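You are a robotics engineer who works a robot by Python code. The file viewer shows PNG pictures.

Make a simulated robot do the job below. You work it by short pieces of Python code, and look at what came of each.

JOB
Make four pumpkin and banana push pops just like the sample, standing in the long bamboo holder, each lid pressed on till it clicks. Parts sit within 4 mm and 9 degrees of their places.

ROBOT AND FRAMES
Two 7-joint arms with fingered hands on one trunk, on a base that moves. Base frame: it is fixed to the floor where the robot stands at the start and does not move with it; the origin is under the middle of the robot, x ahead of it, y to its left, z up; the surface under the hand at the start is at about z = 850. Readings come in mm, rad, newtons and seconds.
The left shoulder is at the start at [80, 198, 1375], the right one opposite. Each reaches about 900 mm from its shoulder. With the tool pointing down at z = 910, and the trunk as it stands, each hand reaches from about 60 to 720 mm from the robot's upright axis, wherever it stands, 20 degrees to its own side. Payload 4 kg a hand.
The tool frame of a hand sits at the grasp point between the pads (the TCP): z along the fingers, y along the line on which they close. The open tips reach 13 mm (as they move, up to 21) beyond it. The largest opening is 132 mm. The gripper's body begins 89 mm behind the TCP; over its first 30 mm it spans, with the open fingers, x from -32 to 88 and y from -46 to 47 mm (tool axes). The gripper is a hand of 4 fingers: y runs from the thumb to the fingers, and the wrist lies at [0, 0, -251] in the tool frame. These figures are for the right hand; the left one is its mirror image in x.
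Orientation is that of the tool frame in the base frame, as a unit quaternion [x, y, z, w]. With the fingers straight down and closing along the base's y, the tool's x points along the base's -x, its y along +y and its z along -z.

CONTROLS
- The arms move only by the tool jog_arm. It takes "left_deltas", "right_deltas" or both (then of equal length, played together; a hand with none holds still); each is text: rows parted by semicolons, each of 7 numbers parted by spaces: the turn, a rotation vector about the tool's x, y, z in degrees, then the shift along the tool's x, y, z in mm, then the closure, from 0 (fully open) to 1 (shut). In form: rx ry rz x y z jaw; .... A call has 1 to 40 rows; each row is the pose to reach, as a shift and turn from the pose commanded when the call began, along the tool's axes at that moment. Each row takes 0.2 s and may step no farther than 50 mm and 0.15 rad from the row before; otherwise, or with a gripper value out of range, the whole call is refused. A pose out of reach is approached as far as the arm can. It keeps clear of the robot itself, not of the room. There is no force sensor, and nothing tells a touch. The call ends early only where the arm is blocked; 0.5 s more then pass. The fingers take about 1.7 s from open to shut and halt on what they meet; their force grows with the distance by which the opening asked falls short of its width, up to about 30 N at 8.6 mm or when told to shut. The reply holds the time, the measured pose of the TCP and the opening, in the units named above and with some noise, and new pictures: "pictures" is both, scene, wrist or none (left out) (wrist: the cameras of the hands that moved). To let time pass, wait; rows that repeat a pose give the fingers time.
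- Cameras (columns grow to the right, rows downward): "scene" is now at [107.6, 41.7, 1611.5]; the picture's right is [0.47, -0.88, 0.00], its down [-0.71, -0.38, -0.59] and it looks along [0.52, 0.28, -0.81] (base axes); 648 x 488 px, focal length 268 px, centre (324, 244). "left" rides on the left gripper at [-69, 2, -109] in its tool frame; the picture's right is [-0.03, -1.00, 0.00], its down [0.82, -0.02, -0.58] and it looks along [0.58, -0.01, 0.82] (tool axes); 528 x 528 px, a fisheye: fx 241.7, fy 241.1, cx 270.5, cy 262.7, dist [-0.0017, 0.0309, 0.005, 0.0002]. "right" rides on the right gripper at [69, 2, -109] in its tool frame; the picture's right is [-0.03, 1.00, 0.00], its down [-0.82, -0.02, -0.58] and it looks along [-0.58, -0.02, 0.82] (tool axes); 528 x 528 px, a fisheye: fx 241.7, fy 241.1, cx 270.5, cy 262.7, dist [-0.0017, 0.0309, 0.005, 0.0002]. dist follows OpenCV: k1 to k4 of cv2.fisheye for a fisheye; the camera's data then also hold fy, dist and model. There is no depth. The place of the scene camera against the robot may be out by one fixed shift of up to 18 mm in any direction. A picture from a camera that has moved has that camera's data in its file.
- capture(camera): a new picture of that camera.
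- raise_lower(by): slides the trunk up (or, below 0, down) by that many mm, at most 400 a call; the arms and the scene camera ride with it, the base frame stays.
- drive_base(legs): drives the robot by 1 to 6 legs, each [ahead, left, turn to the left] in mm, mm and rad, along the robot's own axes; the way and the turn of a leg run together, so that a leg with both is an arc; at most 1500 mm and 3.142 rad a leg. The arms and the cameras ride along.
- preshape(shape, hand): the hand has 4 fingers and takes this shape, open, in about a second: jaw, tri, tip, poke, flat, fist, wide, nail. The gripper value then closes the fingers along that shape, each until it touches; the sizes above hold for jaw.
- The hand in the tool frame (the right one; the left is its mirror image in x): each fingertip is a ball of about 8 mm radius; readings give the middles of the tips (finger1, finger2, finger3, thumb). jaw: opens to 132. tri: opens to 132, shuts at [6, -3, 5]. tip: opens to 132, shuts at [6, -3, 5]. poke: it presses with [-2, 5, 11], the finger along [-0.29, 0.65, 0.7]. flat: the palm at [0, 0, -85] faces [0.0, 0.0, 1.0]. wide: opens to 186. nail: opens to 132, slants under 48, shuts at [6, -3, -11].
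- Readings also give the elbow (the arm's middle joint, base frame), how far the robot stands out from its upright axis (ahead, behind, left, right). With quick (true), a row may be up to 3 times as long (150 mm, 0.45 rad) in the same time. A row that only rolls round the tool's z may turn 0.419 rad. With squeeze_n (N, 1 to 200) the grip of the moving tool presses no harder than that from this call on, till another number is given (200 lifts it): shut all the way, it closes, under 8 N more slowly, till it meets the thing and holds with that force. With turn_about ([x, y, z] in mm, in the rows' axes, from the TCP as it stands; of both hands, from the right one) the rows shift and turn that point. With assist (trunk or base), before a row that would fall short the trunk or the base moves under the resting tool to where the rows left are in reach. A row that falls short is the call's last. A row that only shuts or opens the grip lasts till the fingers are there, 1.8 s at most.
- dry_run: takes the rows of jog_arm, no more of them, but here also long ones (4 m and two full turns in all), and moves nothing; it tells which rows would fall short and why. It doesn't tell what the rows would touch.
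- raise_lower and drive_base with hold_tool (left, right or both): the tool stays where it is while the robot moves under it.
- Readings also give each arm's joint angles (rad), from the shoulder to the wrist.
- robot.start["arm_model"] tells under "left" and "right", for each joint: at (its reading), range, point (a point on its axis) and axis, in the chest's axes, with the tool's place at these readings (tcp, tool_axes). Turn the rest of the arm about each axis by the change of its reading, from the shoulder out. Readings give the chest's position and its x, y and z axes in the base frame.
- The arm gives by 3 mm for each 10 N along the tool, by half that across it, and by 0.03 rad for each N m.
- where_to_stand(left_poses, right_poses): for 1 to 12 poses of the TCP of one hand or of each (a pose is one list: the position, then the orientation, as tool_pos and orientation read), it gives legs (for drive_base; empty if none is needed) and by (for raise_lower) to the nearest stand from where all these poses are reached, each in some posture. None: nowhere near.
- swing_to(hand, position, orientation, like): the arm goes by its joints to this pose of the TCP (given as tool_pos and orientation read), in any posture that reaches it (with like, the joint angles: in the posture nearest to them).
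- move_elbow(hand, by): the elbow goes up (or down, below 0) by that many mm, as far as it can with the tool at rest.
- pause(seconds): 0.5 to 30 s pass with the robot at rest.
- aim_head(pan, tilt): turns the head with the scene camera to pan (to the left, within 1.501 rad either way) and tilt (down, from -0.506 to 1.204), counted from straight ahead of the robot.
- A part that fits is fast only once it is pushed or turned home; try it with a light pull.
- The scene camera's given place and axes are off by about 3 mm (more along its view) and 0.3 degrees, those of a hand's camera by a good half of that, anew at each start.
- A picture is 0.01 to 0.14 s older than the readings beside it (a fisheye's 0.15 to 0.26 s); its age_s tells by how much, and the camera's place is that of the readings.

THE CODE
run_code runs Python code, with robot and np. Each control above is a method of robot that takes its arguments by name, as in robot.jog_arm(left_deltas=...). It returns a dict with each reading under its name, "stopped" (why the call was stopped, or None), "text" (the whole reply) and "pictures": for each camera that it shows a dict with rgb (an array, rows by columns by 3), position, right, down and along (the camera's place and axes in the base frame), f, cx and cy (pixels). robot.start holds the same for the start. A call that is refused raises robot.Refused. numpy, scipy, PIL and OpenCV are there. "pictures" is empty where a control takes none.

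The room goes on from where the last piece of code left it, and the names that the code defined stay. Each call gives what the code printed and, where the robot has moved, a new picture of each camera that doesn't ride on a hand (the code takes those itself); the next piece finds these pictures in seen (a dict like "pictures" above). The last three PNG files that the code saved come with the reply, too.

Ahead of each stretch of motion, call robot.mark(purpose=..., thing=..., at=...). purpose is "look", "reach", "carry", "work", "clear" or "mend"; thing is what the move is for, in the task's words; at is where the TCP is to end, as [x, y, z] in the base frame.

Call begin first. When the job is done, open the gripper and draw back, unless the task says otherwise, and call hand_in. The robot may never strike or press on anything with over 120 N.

Request:
begin()

```text
The code runs in /workdir/runs/start0.
time_s: 0.0
left_tool_pos: [363.4, 390.6, 986.6]
left_orientation: [0.0, 1.0, 0.0, 0.001]
left_opening: 132.0
left_shape: jaw
left_fingertips: [[-17.9, 74.2, 5.0], [17.9, 74.1, 5.3], [18.4, -74.5, 5.2], [-17.9, -74.0, 5.0]]
left_joint angles: [0.602, -0.712, 1.567, 1.08, 0.99, -2.506, 1.958]
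left_elbow: [113.2, 219.5, 1166.3]
right_tool_pos: [631.3, 81.5, 1149.5]
right_orientation: [0.0, 1.0, 0.0, -0.001]
right_opening: 131.9
right_shape: jaw
right_fingertips: [[17.4, 73.6, 5.3], [-17.8, 73.3, 5.1], [-18.2, -73.4, 5.3], [18.6, -74.1, 5.0]]
right_joint angles: [-0.468, 1.073, 0.435, 0.45, 2.108, 2.56, 1.007]
right_elbow: [360.6, -54.2, 1320.2]
trunk travel left (down, up): [-784.0, 56.0]
robot x, y, heading: [2.0, 1.8, 0.0]
stands out: [690.0, 275.0, 474.0, 287.0]
chest position: [4.1, 2.2, 1374.4]
chest axes: [[1.0, 0.0, -0.0024], [0.0, 1.0, -0.0013], [0.0024, 0.0013, 1.0]]
head pan, tilt: [0.494, 0.942]
at 0 s; pictures: scene
```

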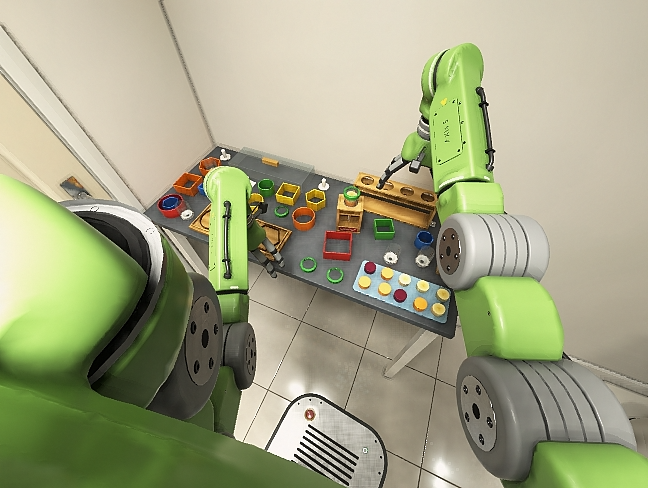

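```python
from PIL import Image
import cv2, json
print(robot.start.keys())
print(robot.start['arm_model'])
def save(p,name,box=None,s=1):
    im=Image.fromarray(p['rgb'] if isinstance(p,dict) else p)
    if box: im=im.crop(box)
    if s!=1: im=im.resize((int(im.width*s),int(im.height*s)),Image.LANCZOS)
    im.save(name)
p=robot.start['pictures']['scene']
print({k:v for k,v in p.items() if k!='rgb'})
save(p,'a.png',(140,130,470,350),4)
l=robot.capture(camera='left'); r=robot.capture(camera='right')
print(l['text'])
print({k:v for k,v in l['pictures']['left'].items() if k!='rgb'})
save(l['pictures']['left'],'l.png',s=2);save(r['pictures']['right'],'r.png',s=2)
```

```text
dict_keys(['stopped', 'text', 'time_s', 'left_tool_pos', 'left_orientation', 'left_opening', 'left_shape', 'left_fingertips', 'left_joint angles', 'left_elbow', 'right_tool_pos', 'right_orientation', 'right_opening', 'right_shape', 'right_fingertips', 'right_joint angles', 'right_elbow', 'trunk travel left (down, up)', 'robot x, y, heading', 'stands out', 'chest position', 'chest axes', 'head pan, tilt', 'pictures', 'arm_model'])
{'left': {'at': [0.60179, -0.71227, 1.56643, 1.08036, 0.98978, -2.50699, 1.95843], 'range': [[-1.8675, 1.8675], [-1.15192, 2.16421], [-0.45379, 1.65806], [0.03491, 2.56563], [-2.86234, 2.86234], [-2.86234, 2.86234], [-3.00197, 3.00197]], 'point': [[76.4, 195.7, 100.6], [76.6, 195.8, 0.6], [-13.5, 133.8, -126.8], [110.6, 219.0, -209.6], [196.4, 277.9, -208.2], [356.0, 387.6, -133.9], [356.3, 387.8, -203.9]], 'axis': [[-0.0024, -0.0013, 1.0], [0.5661, -0.8243, 0.0003], [0.5661, -0.8243, 0.0003], [0.5661, -0.8243, 0.0003], [-0.7695, -0.5286, -0.3584], [-0.3297, -0.8029, 0.4966], [-0.0043, -0.0027, 1.0]], 'slides': [False, False, False, False, False, False, False], 'tcp': [357.1, 388.3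, -385.2], 'tool_axes': [[-1.0, 0.0004, -0.0042], [0.0004, 1.0, 0.0026], [0.0043, 0.0027, -1.0]]}, 'right': {'at': [-0.46775, 1.07338, 0.43459, 0.45047, 2.10923, 2.56057, 1.00653], 'range': [[-1.8675, 1.8675], [-1.15192, 2.16421], [-0.45379, 1.65806], [0.03491, 2.56563], [-2.86234, 2.86234], [-2.86234, 2.86234], [-3.00197, 3.00197]], 'point': [[76.4, -199.4, 100.1], [76.7, -199.3, 0.1], [208.6, -132.6, -79.6], [360.1, -56.0, -53.8], [453.0, -9.1, -49.9], [624.2, 77.4, 29.1], [624.5, 77.5, -40.9]], 'axis': [[0.0024, 0.0013, -1.0], [0.4509, -0.8926, 0.0], [0.4509, -0.8926, 0.0], [0.4509, -0.8926, 0.0], [0.8254, 0.417, 0.3806], [0.4652, 0.7325, -0.4971], [0.004, 0.0017, -1.0]], 'slides': [False, False, False, False, False, False, False], 'tcp': [625.2, 77.8, -222.3], 'tool_axes': [[-1.0, 0.0002, -0.004], [0.0002, 1.0, 0.0017], [0.004, 0.0017, -1.0]]}}
{'position': array([ 107.6,   41.7, 1611.5]), 'right': array([ 0.4743, -0.8803,  0.    ]), 'down': array([-0.7138, -0.3846, -0.5853]), 'along': array([ 0.5152,  0.2777, -0.8108]), 'f': 268.0, 'cx': 324.0, 'cy': 244.0, 'age_s': 0.021}
taken
{'position': array([ 429.8,  392.3, 1096.1]), 'right': array([ 2.390e-02, -9.997e-01, -9.000e-04]), 'down': array([-0.8167, -0.0201,  0.5767]), 'along': array([-0.5766, -0.013 , -0.817 ]), 'f': 241.7, 'cx': 270.5, 'cy': 262.7, 'fy': 241.1, 'dist': array([-0.0017,  0.0309,  0.005 ,  0.0002]), 'model': 'fisheye', 'age_s': 0.188}
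at 0 s; pictures: a.png, l.png, r.png
```

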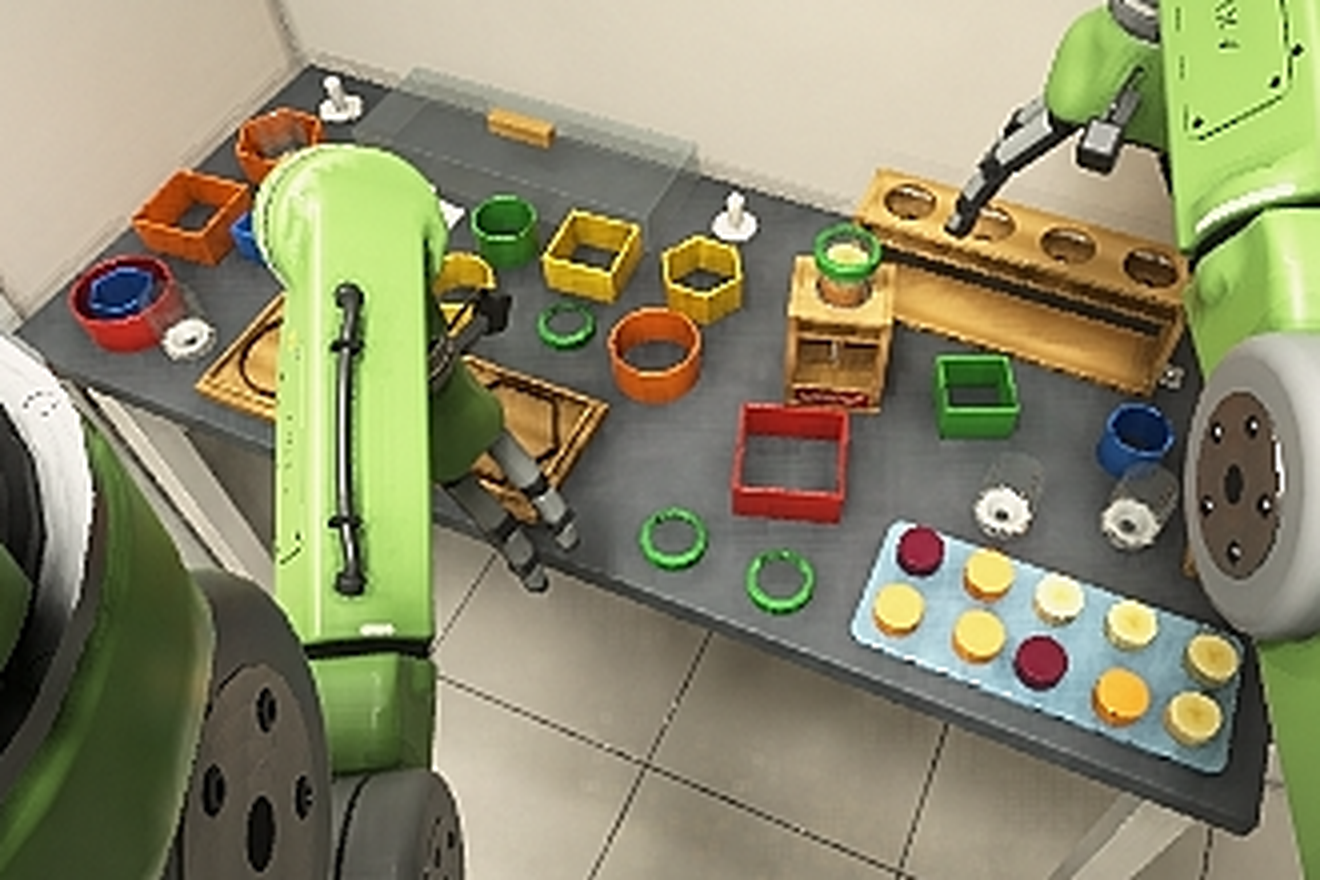

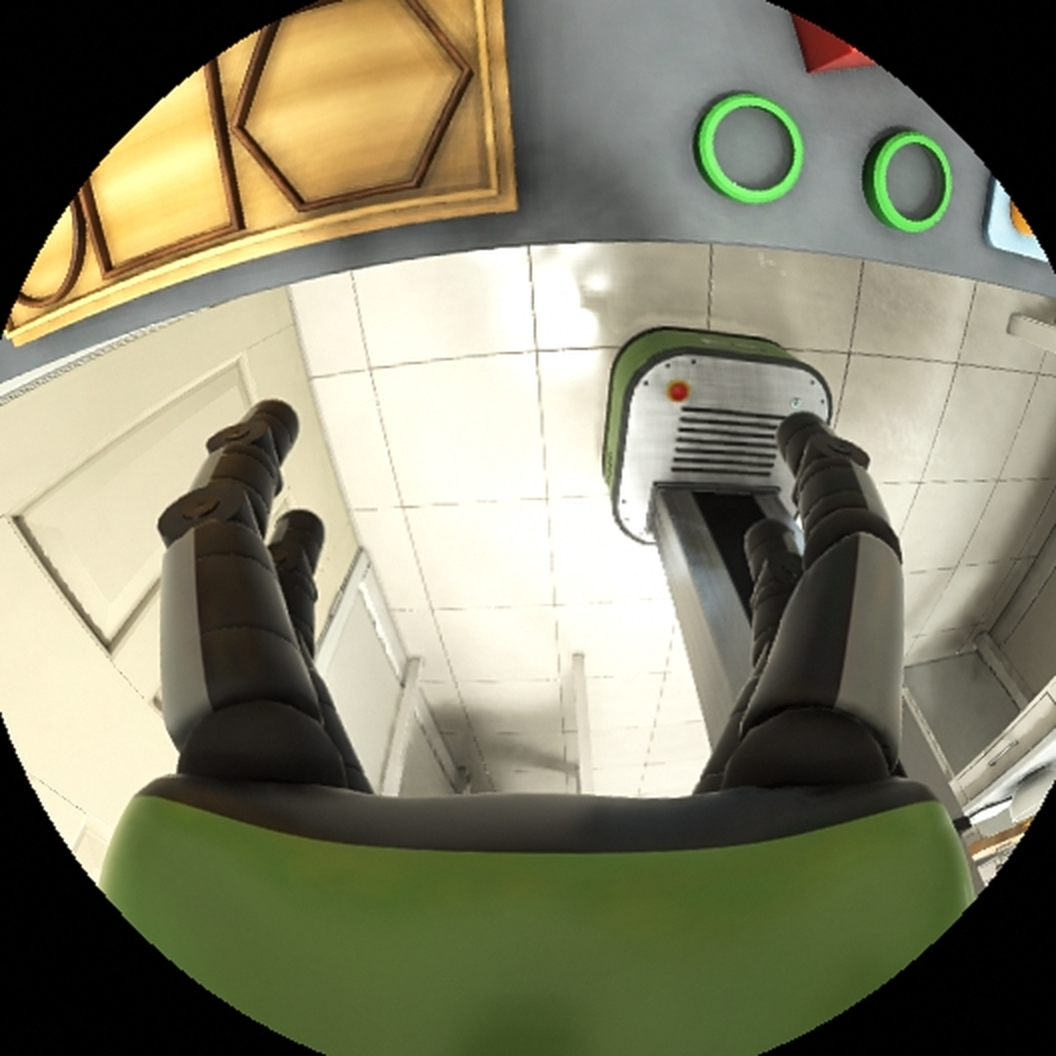

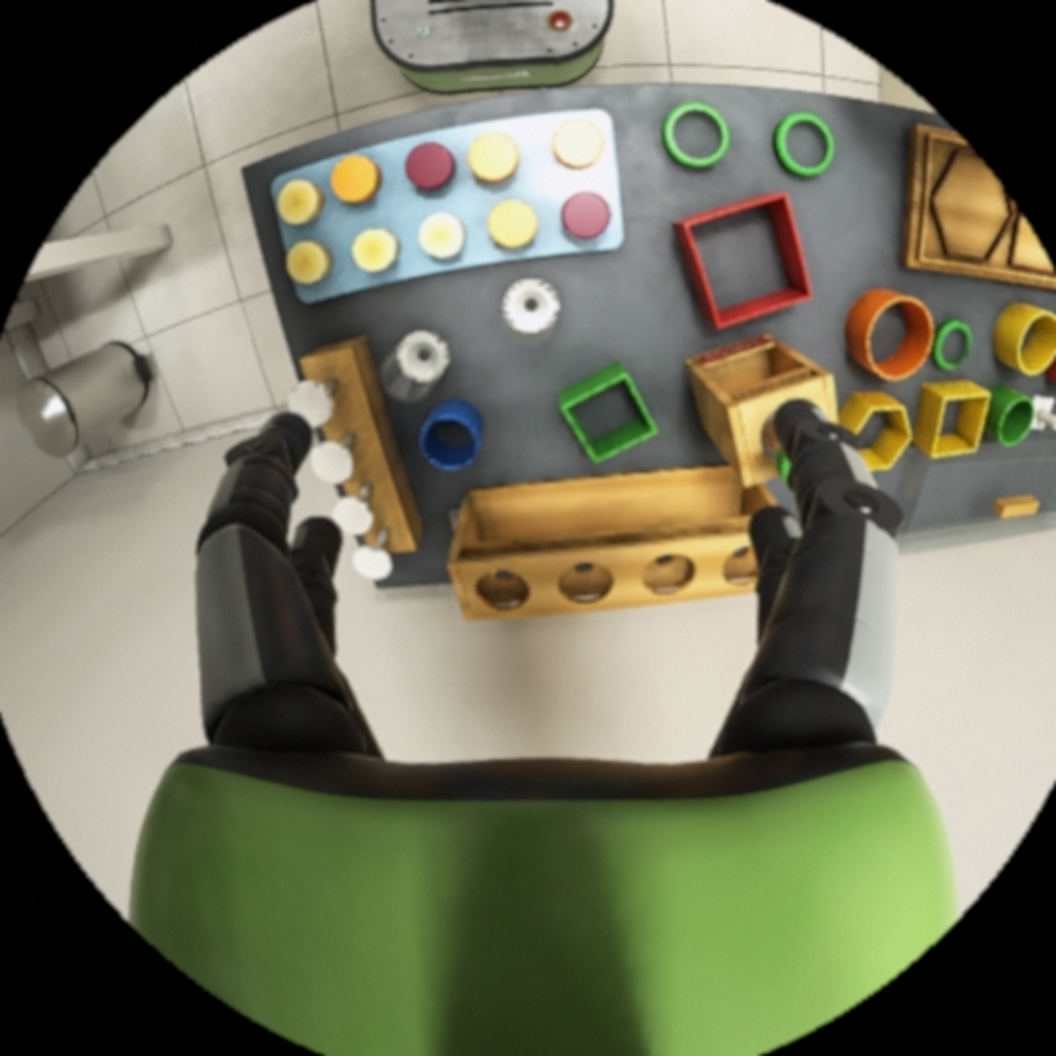

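```python
from scipy.spatial.transform import Rotation as Rot
def cap(cam,n=1):
    ps=[robot.capture(camera=cam)['pictures'][cam] for i in range(n)]
    p=dict(ps[-1])
    if n>1: p['rgb']=np.mean([q['rgb'].astype(float) for q in ps],0).round().astype(np.uint8)
    return p
def ray(p,u,v):
    if p.get('model')=='fisheye':
        x=(u-p['cx'])/p['f']; y=(v-p['cy'])/p['fy']; td=np.hypot(x,y); k=p['dist']; t=td
        for i in range(10):
            t=t-(t*(1+k[0]*t**2+k[1]*t**4+k[2]*t**6+k[3]*t**8)-td)/(1+3*k[0]*t**2+5*k[1]*t**4+7*k[2]*t**6+9*k[3]*t**8)
        s=np.sin(t)/max(td,1e-9); d=np.array([x*s,y*s,np.cos(t)])
    else: d=np.array([(u-p['cx'])/p['f'],(v-p['cy'])/p['f'],1])
    d=d[0]*p['right']+d[1]*p['down']+d[2]*p['along']
    return d/np.linalg.norm(d)
def onz(p,u,v,z):
    d=ray(p,u,v); return p['position']+d*(z-p['position'][2])/d[2]
def proj(p,P):
    P=np.asarray(P,float); d=P-p['position']
    x=d@p['right'];y=d@p['down'];z=d@p['along']
    if p.get('model')=='fisheye':
        r=np.hypot(x,y); t=np.arctan2(r,z); k=p['dist']
        td=t*(1+k[0]*t**2+k[1]*t**4+k[2]*t**6+k[3]*t**8); r=np.maximum(r,1e-9)
        return np.stack([p['cx']+p['f']*td*x/r,p['cy']+p['fy']*td*y/r],-1)
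    return np.stack([p['cx']+p['f']*x/z,p['cy']+p['f']*y/z],-1)
def tri(obs):
    A=np.zeros((3,3));b=np.zeros(3)
    for p,u,v in obs:
        d=ray(p,u,v);M=np.eye(3)-np.outer(d,d);A+=M;b+=M@p['position']
    X=np.linalg.solve(A,b)
    return X,[np.round(proj(p,X)-[u,v],1) for p,u,v in obs]
from PIL import ImageDraw
def zoom(p,name,box,s,pts=None,grid=10):
    im=Image.fromarray(p['rgb']).crop(box); im=im.resize((int(im.width*s),int(im.height*s)),Image.BICUBIC)
    d=ImageDraw.Draw(im)
    if grid:
        for u in range((box[0]//grid+1)*grid,box[2],grid):
            x=(u-box[0]+.5)*s; d.line([x,0,x,6],fill='red'); d.text((x-8,7),str(u),fill='red')
        for v in range((box[1]//grid+1)*grid,box[3],grid):
            y=(v-box[1]+.5)*s; d.line([0,y,6,y],fill='red'); d.text((8,y-5),str(v),fill='red')
    if pts is not None:
        for q in proj(p,np.array(pts)).reshape(-1,2):
            x=(q[0]-box[0]+.5)*s;y=(q[1]-box[1]+.5)*s; d.ellipse([x-1,y-1,x+1,y+1],fill='magenta')
    if name: im.save(name)
    return im
S0=cap('scene',12); R0=cap('right',8); L0=cap('left',8)
zoom(S0,'a.png',(320,165,450,275),9)
zoom(R0,'b.png',(110,40,440,320),4,grid=20)
zoom(S0,'c.png',(140,135,340,260),7)
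```

```text
at 0 s; pictures: a.png, b.png, c.png
```

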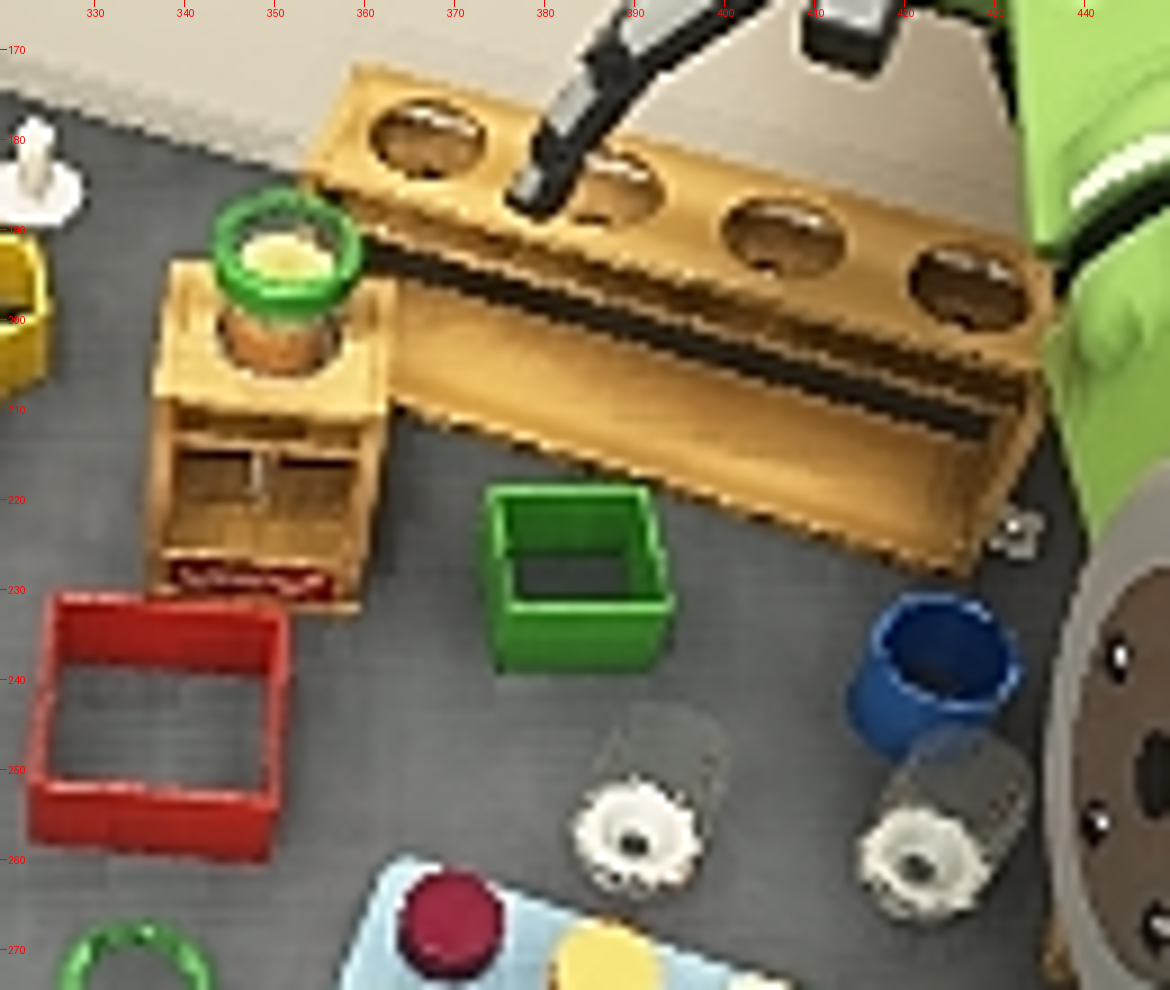

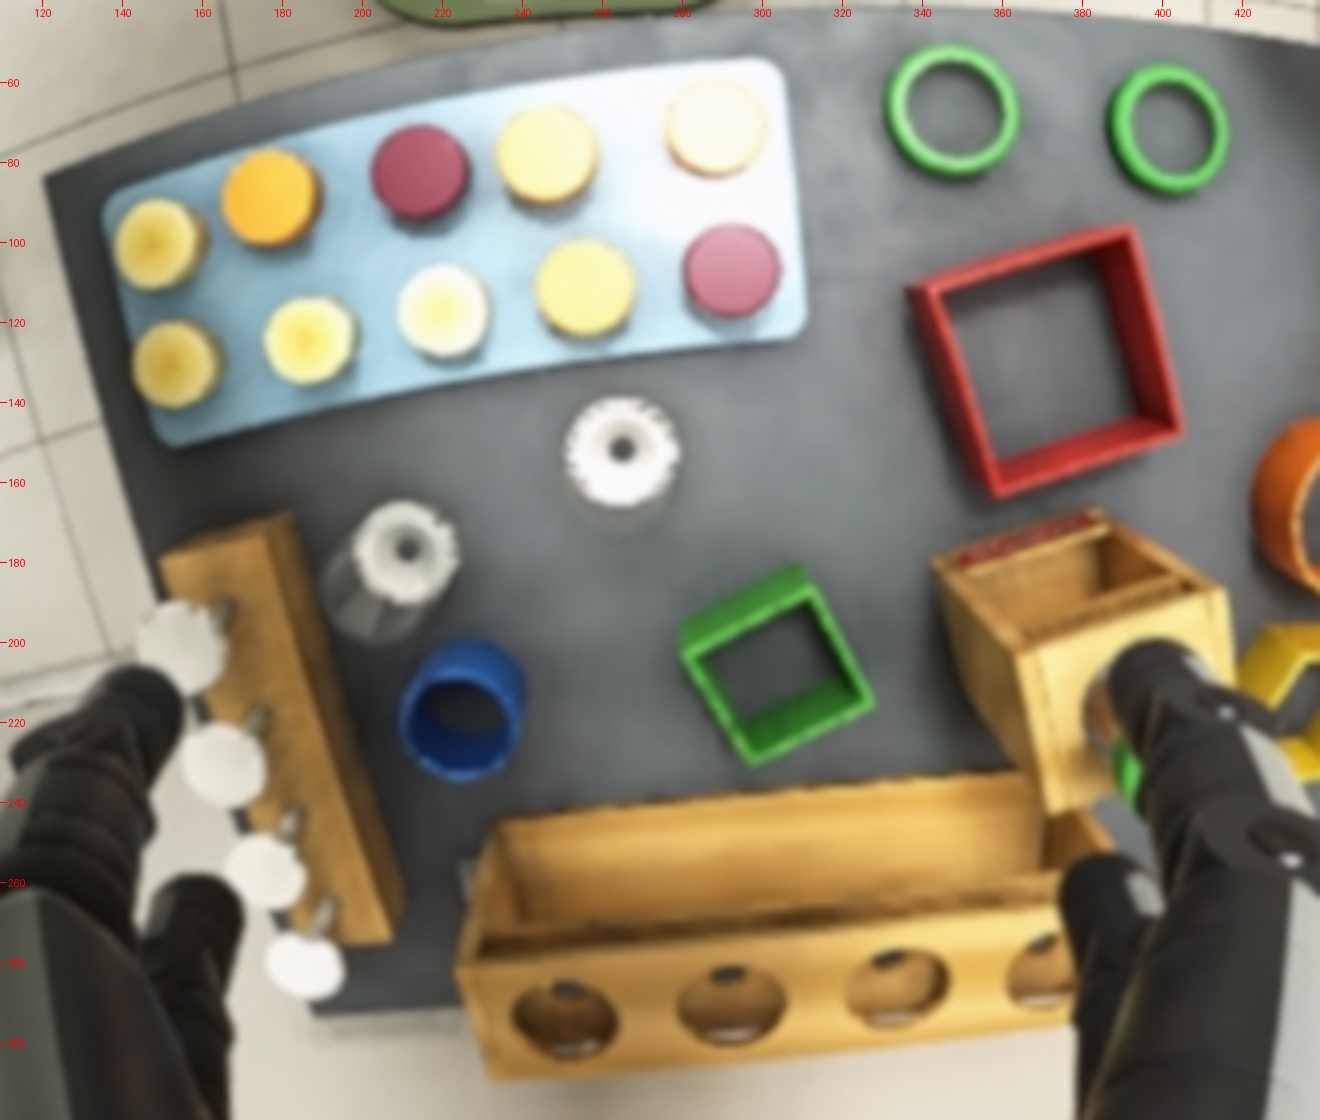

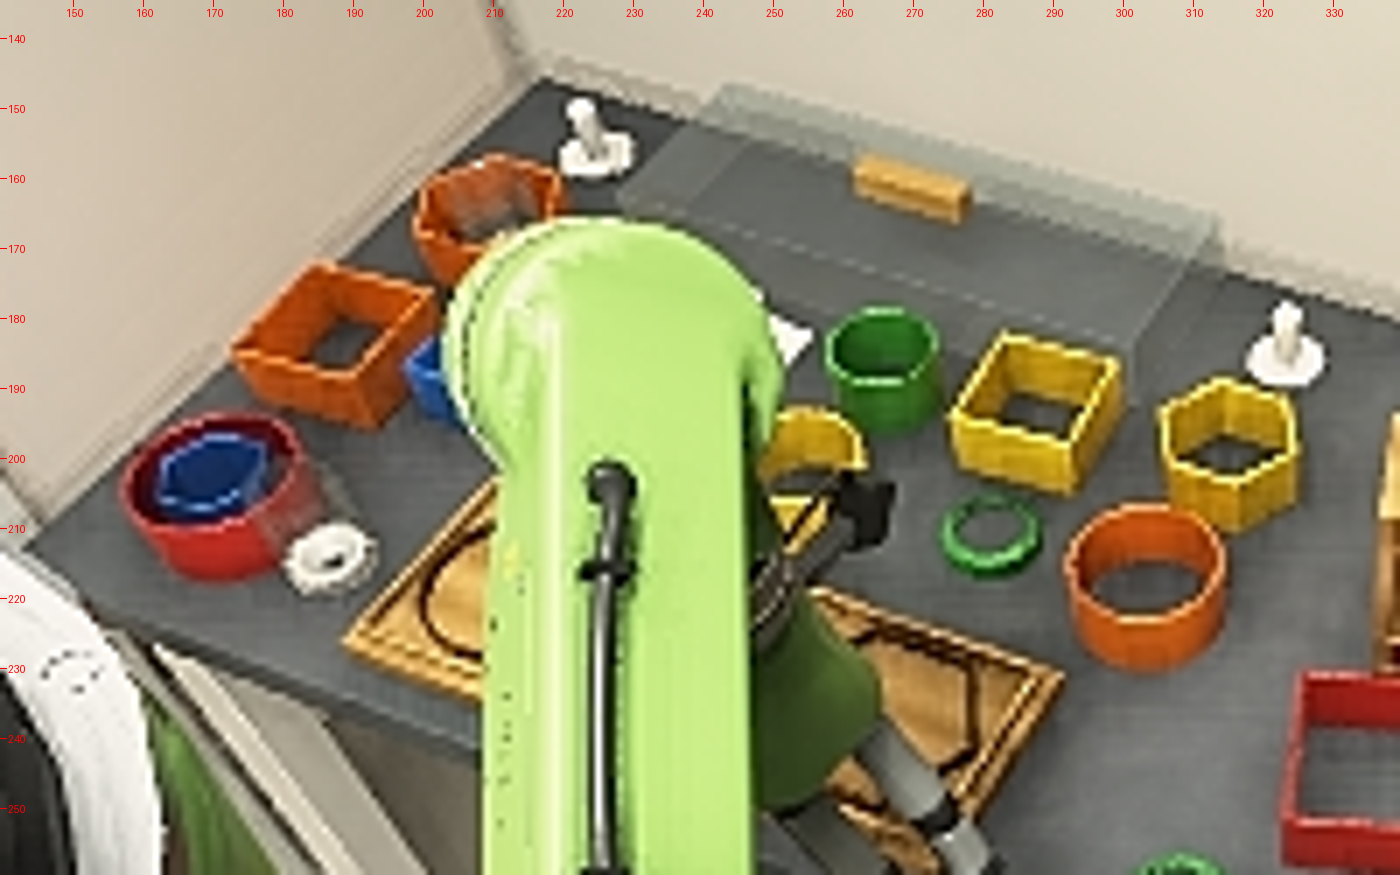

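```python
np.set_printoptions(precision=1,suppress=True)
def z2p(box,s,x,y): return (box[0]+x/s-.5, box[1]+y/s-.5)
A=lambda x,y:z2p((320,165),9,x,y); B=lambda x,y:z2p((110,40),4,x,y); C=lambda x,y:z2p((140,135),7,x,y)
D=lambda x,y:z2p((140,130),4,x,y); LL=lambda x,y:z2p((0,0),2,x,y)
pairs={'tubeA hole':(A(634,845),B(622,449)),'tubeB hole':(A(918,868),B(408,549)),'beet1':(A(451,920),B(732,270)),
'hole4':(A(969,286),B(565,1020)),'hole3':(A(784,238),B(732,1004)),'hole2':(A(605,188),B(897,988)),
'redsq c1':(A(52,594),B(1184,433)),'redsq c2':(A(287,603),B(998,497)),'redsq c3':(A(275,800),B(926,288)),'redsq c4':(A(34,788),B(1132,228)),
'lid1':(D(673,538),B(1168,128)),'lid2':(D(780,580),B(952,110)),'blue':(A(945,651),B(460,727)),
'table corner':(D(1256,818),B(44,177)),'ban a':(D(1193,715),B(156,244)),'ban b':(D(1213,655),B(174,364)),
'holder top fr':(A(1040,372),B(458,968)),'holder base fr':(A(968,572),B(497,822)),'sample top fr':(A(385,412),B(1020,652)),'sample top fl':(A(155,395),B(1226,590))}
for k,(a,b) in pairs.items():
    print(k,*tri([(S0,*a),(R0,*b)]))
print('lids L/R')
print(tri([(L0,*LL(750,147)),(R0,*B(1168,128))]))
print(tri([(L0,*LL(910,180)),(R0,*B(952,110))]))
print(tri([(L0,*LL(517,210)),(R0,*LL(917,124))]))
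print(tri([(L0,*LL(750,147)),(S0,*D(673,538))]))
for k,a in {'tubeC':C(330,560),'lid3':C(990,535),'tubeD?':C(510,260),'table l':C(22,548),'table bl':C(545,80)}.items(): print(k,onz(S0,*a,850))
```

```text
tubeA hole [621.1  75.4 883.2] [array([0.4, 0.1]), array([ 0.9, -0.2])]
tubeB hole [656.9 -14.  885.5] [array([-0.6,  0. ]), array([-1. ,  0.5])]
beet1 [552.8 117.9 895.9] [array([0.9, 0.4]), array([ 2.1, -0.1])]
hole4 [ 765.    51.  1044.2] [array([-1.6,  0.6]), array([-2.8,  2.6])]
hole3 [ 729.5  103.9 1073.1] [array([0.6, 0.2]), array([ 1.7, -0.1])]
hole2 [ 778.   169.9 1020.5] [array([1.2, 1.9]), array([4.4, 3. ])]
redsq c1 [602.5 298.9 906.3] [array([1.2, 1.8]), array([4.1, 2.1])]
redsq c2 [631.9 216.9 919.5] [array([1.4, 1.4]), array([4.2, 1.4])]
redsq c3 [557.2 186.2 912.3] [array([1.4, 1.1]), array([4.1, 0.7])]
redsq c4 [525.8 265.8 904. ] [array([1.1, 1.2]), array([3.3, 1.2])]
lid1 [479.3 296.1 872.5] [array([1.4, 1.6]), array([4.2, 1.4])]
lid2 [485.7 203.7 876. ] [array([1.3, 1. ]), array([3.5, 0.5])]
blue [718.1   7.5 928.1] [array([-0.8,  0.1]), array([-1.3,  0.8])]
table corner [ 478.9 -160.   866.6] [array([-1.3,  0.1]), array([-1.7,  1. ])]
ban a [520.6 -99.6 889.6] [array([-0.6,  0. ]), array([-0.9,  0.5])]
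ban b [569.5 -98.4 894.5] [array([-1.2,  0.1]), array([-1.7,  1.1])]
holder top fr [ 756.1   17.9 1028.3] [array([-1.1,  0.5]), array([-1.6,  1.9])]
holder base fr [773.7  11.6 909.5] [array([-1.5,  0.2]), array([-2.4,  1.5])]
sample top fr [665.5 202.3 995.2] [array([1.4, 1.7]), array([5.2, 2.4])]
sample top fl [645.7 281.8 980.5] [array([1., 2.]), array([4.3, 3.2])]
lids L/R
(array([477.8, 296.6, 859.4]), [array([0.7, 2.5]), array([0.5, 1.4])])
(array([484.1, 203.9, 859.8]), [array([0.3, 1.9]), array([0.4, 1.2])])
(array([436.7, 403. , 864.6]), [array([0.9, 1.9]), array([0.3, 1.1])])
(array([478.8, 302.8, 874.9]), [array([ 1.2, -2. ]), array([-0.5,  0.5])])
tubeC [465.4 828.5 850. ]
lid3 [651.  522.8 850. ]
tubeD? [702.9 914.6 850. ]
table l [392.  983.2 850. ]
table bl [ 857.7 1022.9  850. ]
at 0 s; pictures: none, as the robot has not moved
```

```python
from scipy.optimize import least_squares
st=robot.start
def TR(r,h): return np.array(r[h+'_tool_pos'],float),Rot.from_quat(r[h+'_orientation']).as_matrix()
tips=[]
for h in('left','right'):
    P,R=TR(st,h); tips+= [P+R@np.array(t) for t in st[h+'_fingertips']]
zoom(S0,'a.png',(250,230,310,290),14,pts=tips)
zoom(S0,'b.png',(365,150,445,210),14,pts=tips)
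zoom(R0,'c.png',(100,180,440,320),4,pts=tips,grid=20)
print(np.array(tips))
```

```text
[[ 381.3  464.8  981.6]
 [ 345.5  464.7  981.3]
 [ 345.   316.1  981.4]
 [ 381.3  316.6  981.6]
 [ 613.9  155.1 1144.2]
 [ 649.1  154.8 1144.4]
 [ 649.5    8.1 1144.2]
 [ 612.7    7.4 1144.5]]
at 0 s; pictures: a.png, b.png, c.png
```

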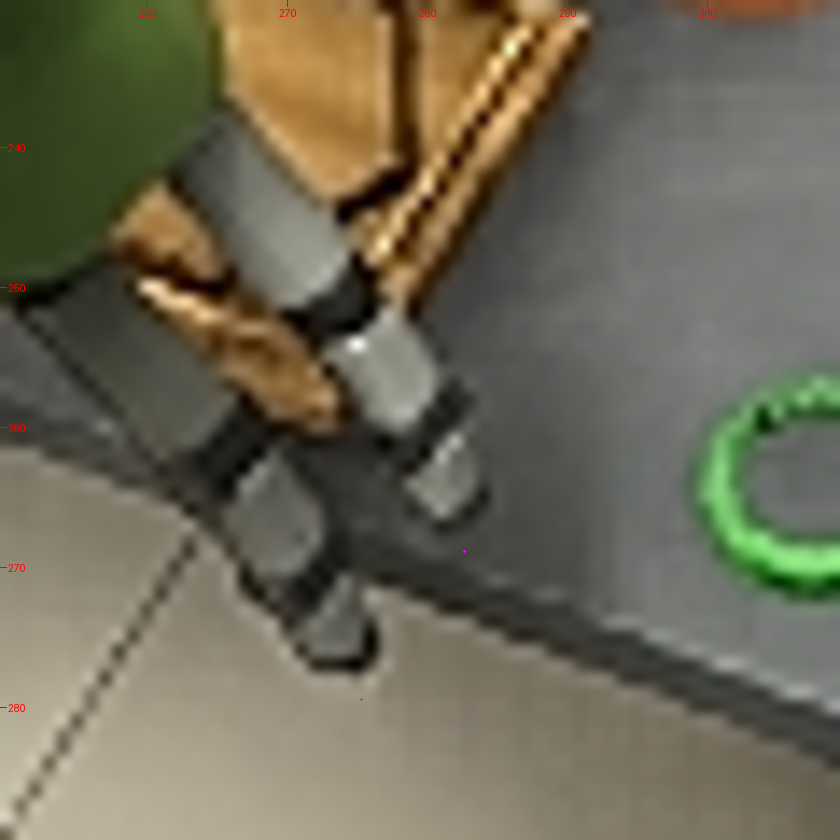

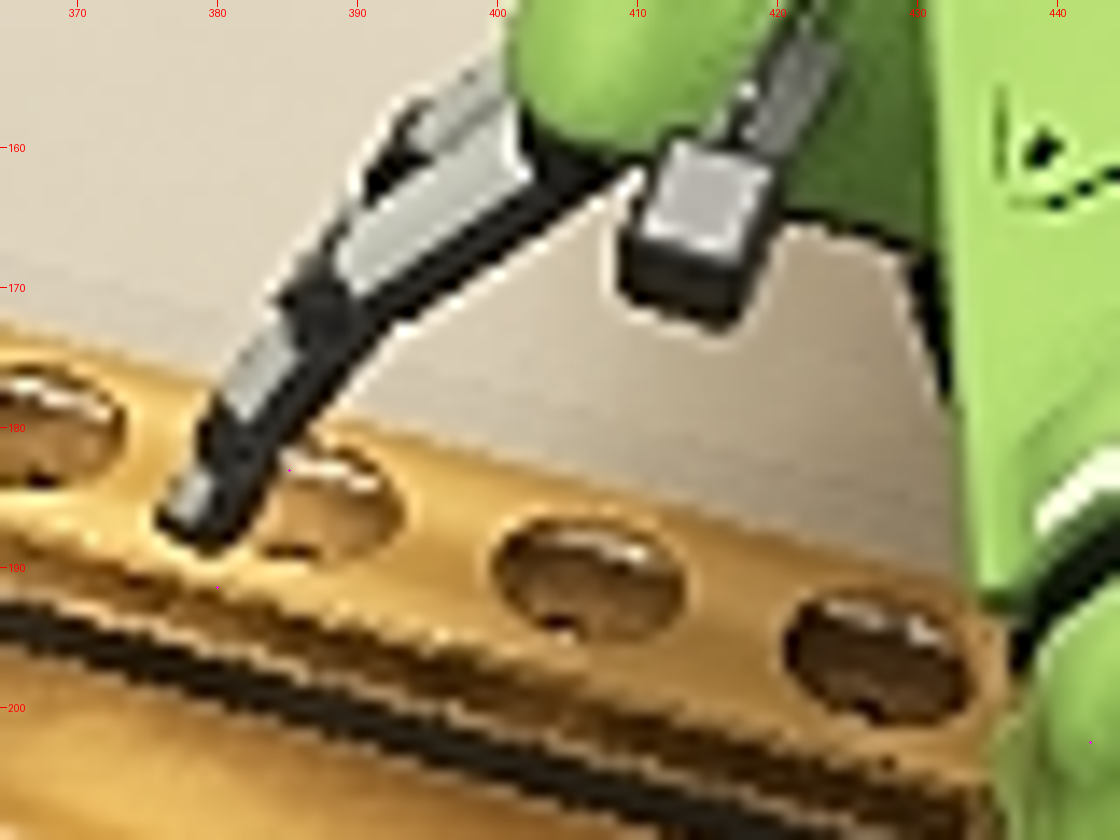

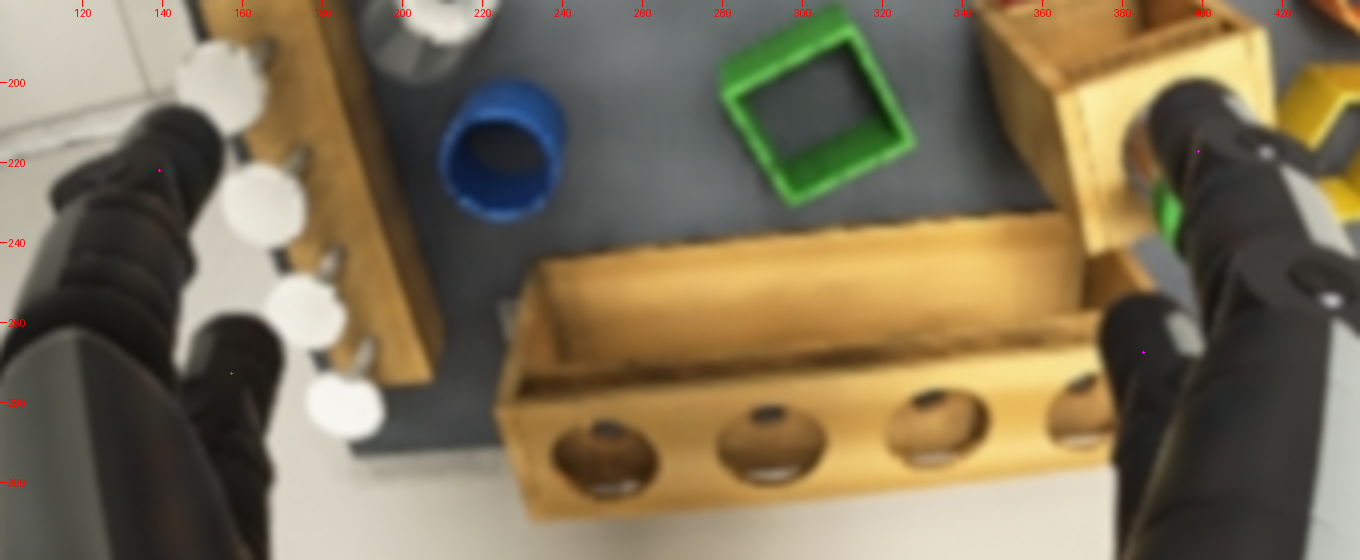

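```python
def shifted(p,d):
    q=dict(p); q['position']=p['position']+d; return q
print(proj(S0,np.array(tips)))
known=[(tips[3],(281.4,264.3)),(tips[2],(273.6,274.9)),(tips[4],(378.8,185.7))]
use=[k for k in pairs if k not in('hole3','hole4','hole2')]
def res(d):
    s=shifted(S0,d); r=[]
    for P,uv in known: r+=list((proj(s,P)-uv)*2)
    for k in use:
        a,b=pairs[k]; X,e=tri([(s,*a),(R0,*b)]); r+=list(e[0])+list(e[1])
    for l,a,b in[(LL(750,147),D(673,538),B(1168,128)),(LL(910,180),D(780,580),B(952,110))]:
        X,e=tri([(L0,*l),(s,*a),(R0,*b)]); r+=list(np.concatenate(e))
    return np.array(r)
o=least_squares(res,np.zeros(3),diff_step=None,x_scale=1,jac=lambda d:np.stack([(res(d+2*e)-res(d-2*e))/4 for e in np.eye(3)],1))
print(o.x,np.abs(o.fun).mean()); SD=o.x
s=shifted(S0,SD)
for k,(a,b) in pairs.items():
    print(k,*tri([(s,*a),(R0,*b)]))
```

```text
[[239.5 247.7]
 [231.4 257. ]
 [275.3 279.4]
 [282.7 268.9]
 [380.  191.5]
 [385.2 183.1]
 [442.4 202.5]
 [438.9 212.5]]
[ -3.   -4.9 -15.8] 0.3727733944209705
tubeA hole [625.6  72.8 856.4] [array([-0.2, -0. ]), array([-0.3,  0. ])]
tubeB hole [663.8 -20.6 857.3] [array([-0.4,  0. ]), array([-0.5,  0.3])]
beet1 [552.4 116.5 876. ] [array([-0.1, -0. ]), array([-0.1, -0. ])]
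hole4 [823.1  44.4 978.7] [array([-0.6,  0.2]), array([-0.8,  0.8])]
hole3 [805.7 109.7 988.7] [array([-0.3, -0.1]), array([-0.6,  0. ])]
hole2 [805.3 175.8 983.6] [array([0.1, 0.2]), array([0.3, 0.2])]
redsq c1 [601.7 299.3 893.3] [array([0.1, 0.2]), array([0.4, 0.2])]
redsq c2 [634.4 218.5 899.7] [array([0.2, 0.2]), array([0.6, 0.2])]
redsq c3 [556.5 186.3 894.9] [array([0.2, 0.2]), array([0.7, 0.1])]
redsq c4 [523.5 265.7 891.6] [array([-0.2, -0.2]), array([-0.4, -0.2])]
lid1 [476.2 295.4 861.8] [array([0.2, 0.2]), array([0.6, 0.2])]
lid2 [482.8 203.  862.3] [array([0.1, 0.1]), array([0.3, 0. ])]
blue [734.7   0.4 891.3] [array([-0.4,  0. ]), array([-0.6,  0.3])]
table corner [ 475.6 -165.9  853.7] [array([-0.5,  0.1]), array([-0.7,  0.4])]
ban a [ 518.4 -105.8  873.9] [array([-0.1,  0. ]), array([-0.1,  0. ])]
ban b [ 569.1 -105.4  876.5] [array([-0.5,  0.1]), array([-0.7,  0.4])]
holder top fr [787.6   9.2 985.5] [array([ 0.2, -0.1]), array([ 0.3, -0.3])]
holder base fr [800.3   4.  863.7] [array([-1.1,  0.2]), array([-1.5,  0.9])]
sample top fr [670.7 204.6 974.7] [array([0.2, 0.2]), array([0.7, 0.3])]
sample top fl [645.3 281.9 968.8] [array([0. , 0.1]), array([0.2, 0.1])]
at 0 s; pictures: none, as the robot has not moved
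```

```python
S0c=shifted(S0,SD)
print('table edges')
for a in [D(1256,818),D(850,660),D(600,555),C(22,548),C(545,80),C(1390,312),A(0,90),A(300,165)]: print(onz(S0c,*a,850))
for a in [B(44,177),B(312,1016),B(470,1008),LL(700,85)]: print('R',onz(R0,*a,850))
for a in [LL(520,243),LL(0,385),LL(1040,275)]: print('L',onz(L0,*a,850))
print('estop',tri([(L0,*LL(678,391)),(R0,*LL(559,20)),(S0c,309.5,414)]))
for a in [LL(655,487),LL(780,487),LL(657,540),LL(700,350),LL(610,450)]: print('col',onz(L0,*a,200))
print('col dirs',[ (ray(L0,*a)) for a in [LL(655,487),LL(712,740),LL(695,495),LL(745,600)]])
for k,a in {'tubeC':C(330,560),'lid3':C(990,535),'tubeD?':C(510,260)}.items(): print(k,onz(S0c,*a,856))
print('floor/wall',onz(R0,*LL(80,470),0),onz(R0,*LL(270,415),0))
zoom(L0,'a.png',(280,140,440,400),4,grid=20)
print(robot.where_to_stand(left_poses=[[690,900,910,0,0,0,1][:3]+[1,0,0,0],[800,240,1040,1,0,0,0],[805,175,1100,1,0,0,0],[455,815,910,1,0,0,0]],right_poses=[[830,-80,970,0,1,0,0],[820,45,1120,0,1,0,0],[483,203,860,0,1,0,0],[518,-105,870,0,1,0,0]]))
```

```text
table edges
[ 478.2 -168.2  850. ]
[452.9 128.4 850. ]
[440.9 344.3 850. ]
[383.1 958.7 850. ]
[839.1 997.6 850. ]
[899.4 398.6 850. ]
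[888.  480.6 850. ]
[907.5 334.9 850. ]
R [ 474.4 -166.7  850. ]
R [ 937.  -124.7  850. ]
R [930.5 -25.8 850. ]
R [438.3 208.7 850. ]
L [422.5 402.9 850. ]
L [381.8 816.7 850. ]
L [464.2  70.1 850. ]
estop (array([145.3, 129.2, 250.1]), [array([0.6, 1.1]), array([0.7, 1.3]), array([-0.1,  0.3])])
col [-90.8 133.5 200. ]
col [ -76.6 -172.7  200. ]
col [-235.3  105.7  200. ]
col [221.4  83.9 200. ]
col [ -5.3 242.1 200. ]
col dirs [array([-0.5, -0.2, -0.8]), array([-0.8, -0.4, -0.4]), array([-0.5, -0.3, -0.8]), array([-0.6, -0.4, -0.7])]
tubeC [452.2 801.1 856. ]
lid3 [632.5 504.1 856. ]
tubeD? [682.9 884.6 856. ]
floor/wall [ 1123.7 -1798.1     0. ] [1012.3 -760.2    0. ]
{'stopped': None, 'text': 'legs: None\nby: None', 'legs': None, 'by': None, 'pictures': {}}
at 0 s; pictures: scene, a.png
```

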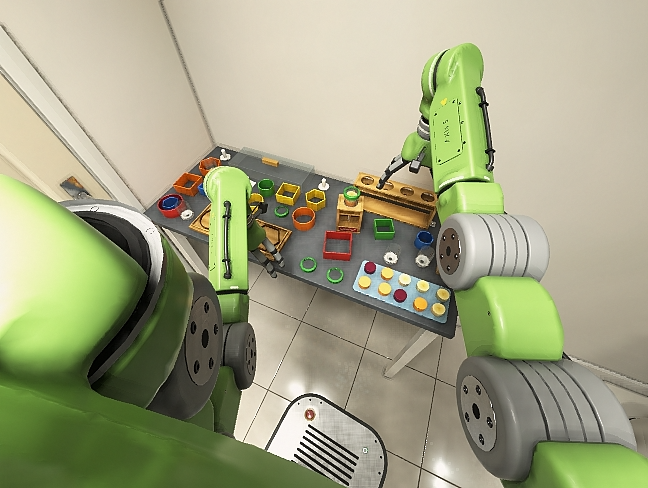

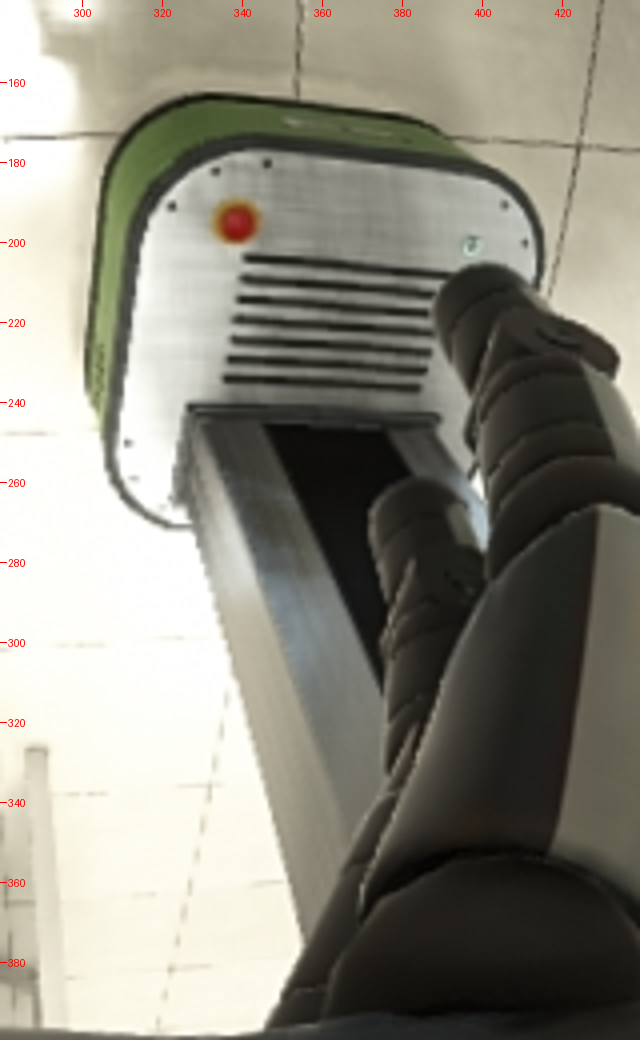

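```python
AM=robot.start['arm_model']
def fk(h,q,allp=False):
    m=AM[h]; R=np.eye(3); t=np.zeros(3); pts=[]
    for i in range(7):
        p=np.array(m['point'][i]); a=np.array(m['axis'][i]); a=a/np.linalg.norm(a)
        pts.append(R@p+t)
        Ri=Rot.from_rotvec(a*(q[i]-m['at'][i])).as_matrix()
        t=R@(p-Ri@p)+t; R=R@Ri
    P=R@np.array(m['tcp'])+t; Rt=R@np.array(m['tool_axes']).T
    return (P,Rt,np.array(pts)) if allp else (P,Rt)
def Rdown(yaw):  # yaw=0: tool x = -base x
    return Rot.from_euler('z',yaw,degrees=True).as_matrix()@np.diag([-1.,1,-1])
def ik(h,P,R,chest,q0=None,heading=0):
    m=AM[h]; lo,hi=np.array(m['range']).T
    q0=np.clip(np.array(m['at'] if q0 is None else q0),lo+1e-3,hi-1e-3)
    Rh=Rot.from_euler('z',heading).as_matrix()
    Pc=Rh.T@(np.array(P)-chest); Rc=Rh.T@R
    def f(q):
        p,r=fk(h,q); return np.r_[p-Pc,300*Rot.from_matrix(r@Rc.T).as_rotvec(),0.5*(q-q0)]
    o=least_squares(f,q0,bounds=(lo,hi)); return o.x,np.linalg.norm(o.fun[:6])
np.set_printoptions(precision=2,suppress=True)
Lq=np.array(AM['left']['at']);Lq2=Lq.copy();Lq2[6]-=np.pi
for bx,by in[(230,330),(280,300),(250,250)]:
    ch=np.array([bx+2,by,1374.]);print('stand',bx,by)
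    for n,P in dict(tD=(683,885,900),tDh=(683,885,1050),tC=(452,801,900),h1=(800,240,1020),h1h=(800,240,1120),h2=(805,175,1020),h2h=(805,175,1120),lid3=(632,504,860),lid1=(476,295,860)).items():
        for yaw,q0 in((180,Lq2),):
            q,e=ik('left',P,Rdown(yaw),ch,q0); print(' L',n,yaw,round(e,1),q)
    for n,P in dict(pl4=(830,-90,960),pl4h=(830,-90,1060),h4=(823,45,1020),h4h=(823,45,1150),h1h=(800,240,1150),tA=(625,73,900),ban=(518,-105,870),pump=(500,115,870),lid2=(483,203,860),lid1=(476,295,860)).items():
        q,e=ik('right',P,Rdown(0),ch); print(' R',n,round(e,1),q)
```

```text
stand 230 330
 L tD 180 0.0 [ 0.77  0.29  0.76  0.61  0.68 -2.04 -1.66]
 L tDh 180 0.0 [ 0.76  0.3   1.09  0.56  1.03 -2.55 -1.31]
 L tC 180 0.0 [ 1.09 -0.71  1.23  1.27  0.81 -2.25 -1.86]
 L h1 180 0.0 [-0.53  0.57  0.83  0.39  0.8  -2.24 -0.24]
 L h1h 180 0.0 [-0.53  0.69  1.    0.24  0.98 -2.49 -0.07]
 L h2 180 0.0 [-0.62  0.87  0.48  0.34  0.72 -2.11 -0.23]
 L h2h 180 0.0 [-0.62  0.96  0.63  0.26  0.89 -2.36 -0.07]
 L lid3 180 0.0 [-0.07 -0.69  1.28  1.05  0.67 -2.01 -0.83]
 L lid1 180 0.0 [-0.95 -0.91  1.4   1.1   0.63 -1.94  0.01]
 R pl4 0.0 [0.4  0.6  0.47 0.69 2.36 2.21 0.39]
 R pl4h 0.0 [0.4  0.6  0.81 0.5  2.18 2.46 0.21]
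 R h4 0.0 [0.17 0.33 0.89 0.73 2.12 2.55 0.38]
 R h4h 0.0 [0.17 0.48 1.38 0.13 2.03 2.65 0.29]
 R h1h 0.0 [-0.22  0.38  1.47  0.18  1.95  2.75  0.6 ]
 R tA 0.0 [ 0.18 -0.39  0.72  1.62  2.12  2.55  0.37]
 R ban 0.0 [ 0.85 -0.41  0.68  1.6   2.25  2.37 -0.17]
 R pump 0.0 [ 0.08 -0.66  0.39  2.12  2.26  2.36  0.6 ]
 R lid2 0.0 [-0.39 -0.63  0.31  2.14  2.29  2.32  1.11]
 R lid1 0.0 [-0.78 -0.48  0.33  2.03  2.23  2.4   1.44]
stand 280 300
 L tD 180 0.0 [ 0.88  0.22  0.81  0.65  0.7  -2.07 -1.75]
 L tDh 180 0.0 [ 0.88  0.24  1.14  0.59  1.06 -2.6  -1.39]
 L tC 180 0.0 [ 1.28 -0.66  1.2   1.26  0.82 -2.27 -2.03]
 L h1 180 0.0 [-0.53  0.21  1.2   0.44  0.88 -2.36 -0.16]
 L h1h 180 0.0 [-0.53  0.35  1.43  0.19  1.05 -2.58  0.01]
 L h2 180 0.0 [-0.62  0.45  0.97  0.39  0.83 -2.28 -0.12]
 L h2h 180 0.0 [-0.62  0.58  1.15  0.21  1.   -2.51  0.05]
 L lid3 180 0.0 [ 0.03 -0.9   1.29  1.24  0.66 -2.   -0.94]
 L lid1 180 0.0 [-1.04 -1.12  1.39  1.29  0.61 -1.9   0.08]
 R pl4 0.0 [0.39 0.28 0.72 0.88 2.23 2.41 0.27]
 R pl4h 0.0 [0.38 0.25 1.2  0.52 2.09 2.58 0.13]
 R h4 0.0 [0.12 0.03 1.17 0.79 2.03 2.65 0.35]
 R h4h 1.6 [0.12 0.18 1.66 0.22 1.84 2.86 0.15]
 R h1h 6.0 [-0.31  0.17  1.66  0.23  1.84  2.86  0.58]
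 R tA 0.0 [ 0.11 -0.54  0.67  1.83  2.1   2.58  0.42]
 R ban 0.0 [ 0.91 -0.56  0.63  1.8   2.25  2.38 -0.24]
 R pump 0.0 [-0.1  -0.77  0.28  2.28  2.33  2.26  0.86]
 R lid2 0.0 [-0.69 -0.69  0.25  2.24  2.33  2.26  1.44]
 R lid1 0.0 [-1.03 -0.49  0.29  2.07  2.24  2.4   1.69]
stand 250 250
 L tD 180 0.0 [ 0.89  0.59  0.48  0.49  0.61 -1.91 -1.85]
 L tDh 180 0.0 [ 0.89  0.58  0.8   0.52  0.94 -2.44 -1.53]
 L tC 180 0.0 [ 1.24 -0.42  1.15  1.06  0.8  -2.25 -2.  ]
 L h1 180 0.0 [-0.41  0.24  1.17  0.45  0.88 -2.36 -0.28]
 L h1h 180 0.0 [-0.41  0.37  1.39  0.21  1.06 -2.59 -0.1 ]
 L h2 180 0.0 [-0.52  0.44  0.97  0.41  0.84 -2.29 -0.22]
 L h2h 180 0.0 [-0.52  0.57  1.16  0.22  1.01 -2.53 -0.05]
 L lid3 180 0.0 [ 0.19 -0.74  1.26  1.13  0.68 -2.03 -1.08]
 L lid1 180 0.0 [-0.8  -1.15  1.29  1.44  0.62 -1.92 -0.15]
 R pl4 0.0 [0.27 0.35 0.65 0.87 2.24 2.38 0.4 ]
 R pl4h 0.0 [0.27 0.33 1.1  0.54 2.09 2.58 0.24]
 R h4 0.0 [0.01 0.18 1.01 0.79 2.05 2.63 0.47]
 R h4h 0.0 [0.01 0.33 1.55 0.12 1.98 2.71 0.4 ]
 R h1h 0.0 [-0.38  0.4   1.42  0.21  1.93  2.77  0.74]
 R tA 0.0 [-0.07 -0.44  0.66  1.74  2.08  2.59  0.59]
 R ban 0.0 [ 0.69 -0.58  0.57  1.88  2.24  2.39 -0.02]
 R pump 0.0 [-0.36 -0.65  0.32  2.18  2.26  2.36  1.04]
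 R lid2 0.0 [-0.78 -0.53  0.31  2.08  2.25  2.38  1.46]
 R lid1 0.0 [-1.03 -0.33  0.34  1.88  2.21  2.44  1.66]
at 0 s; pictures: none, as the robot has not moved
```

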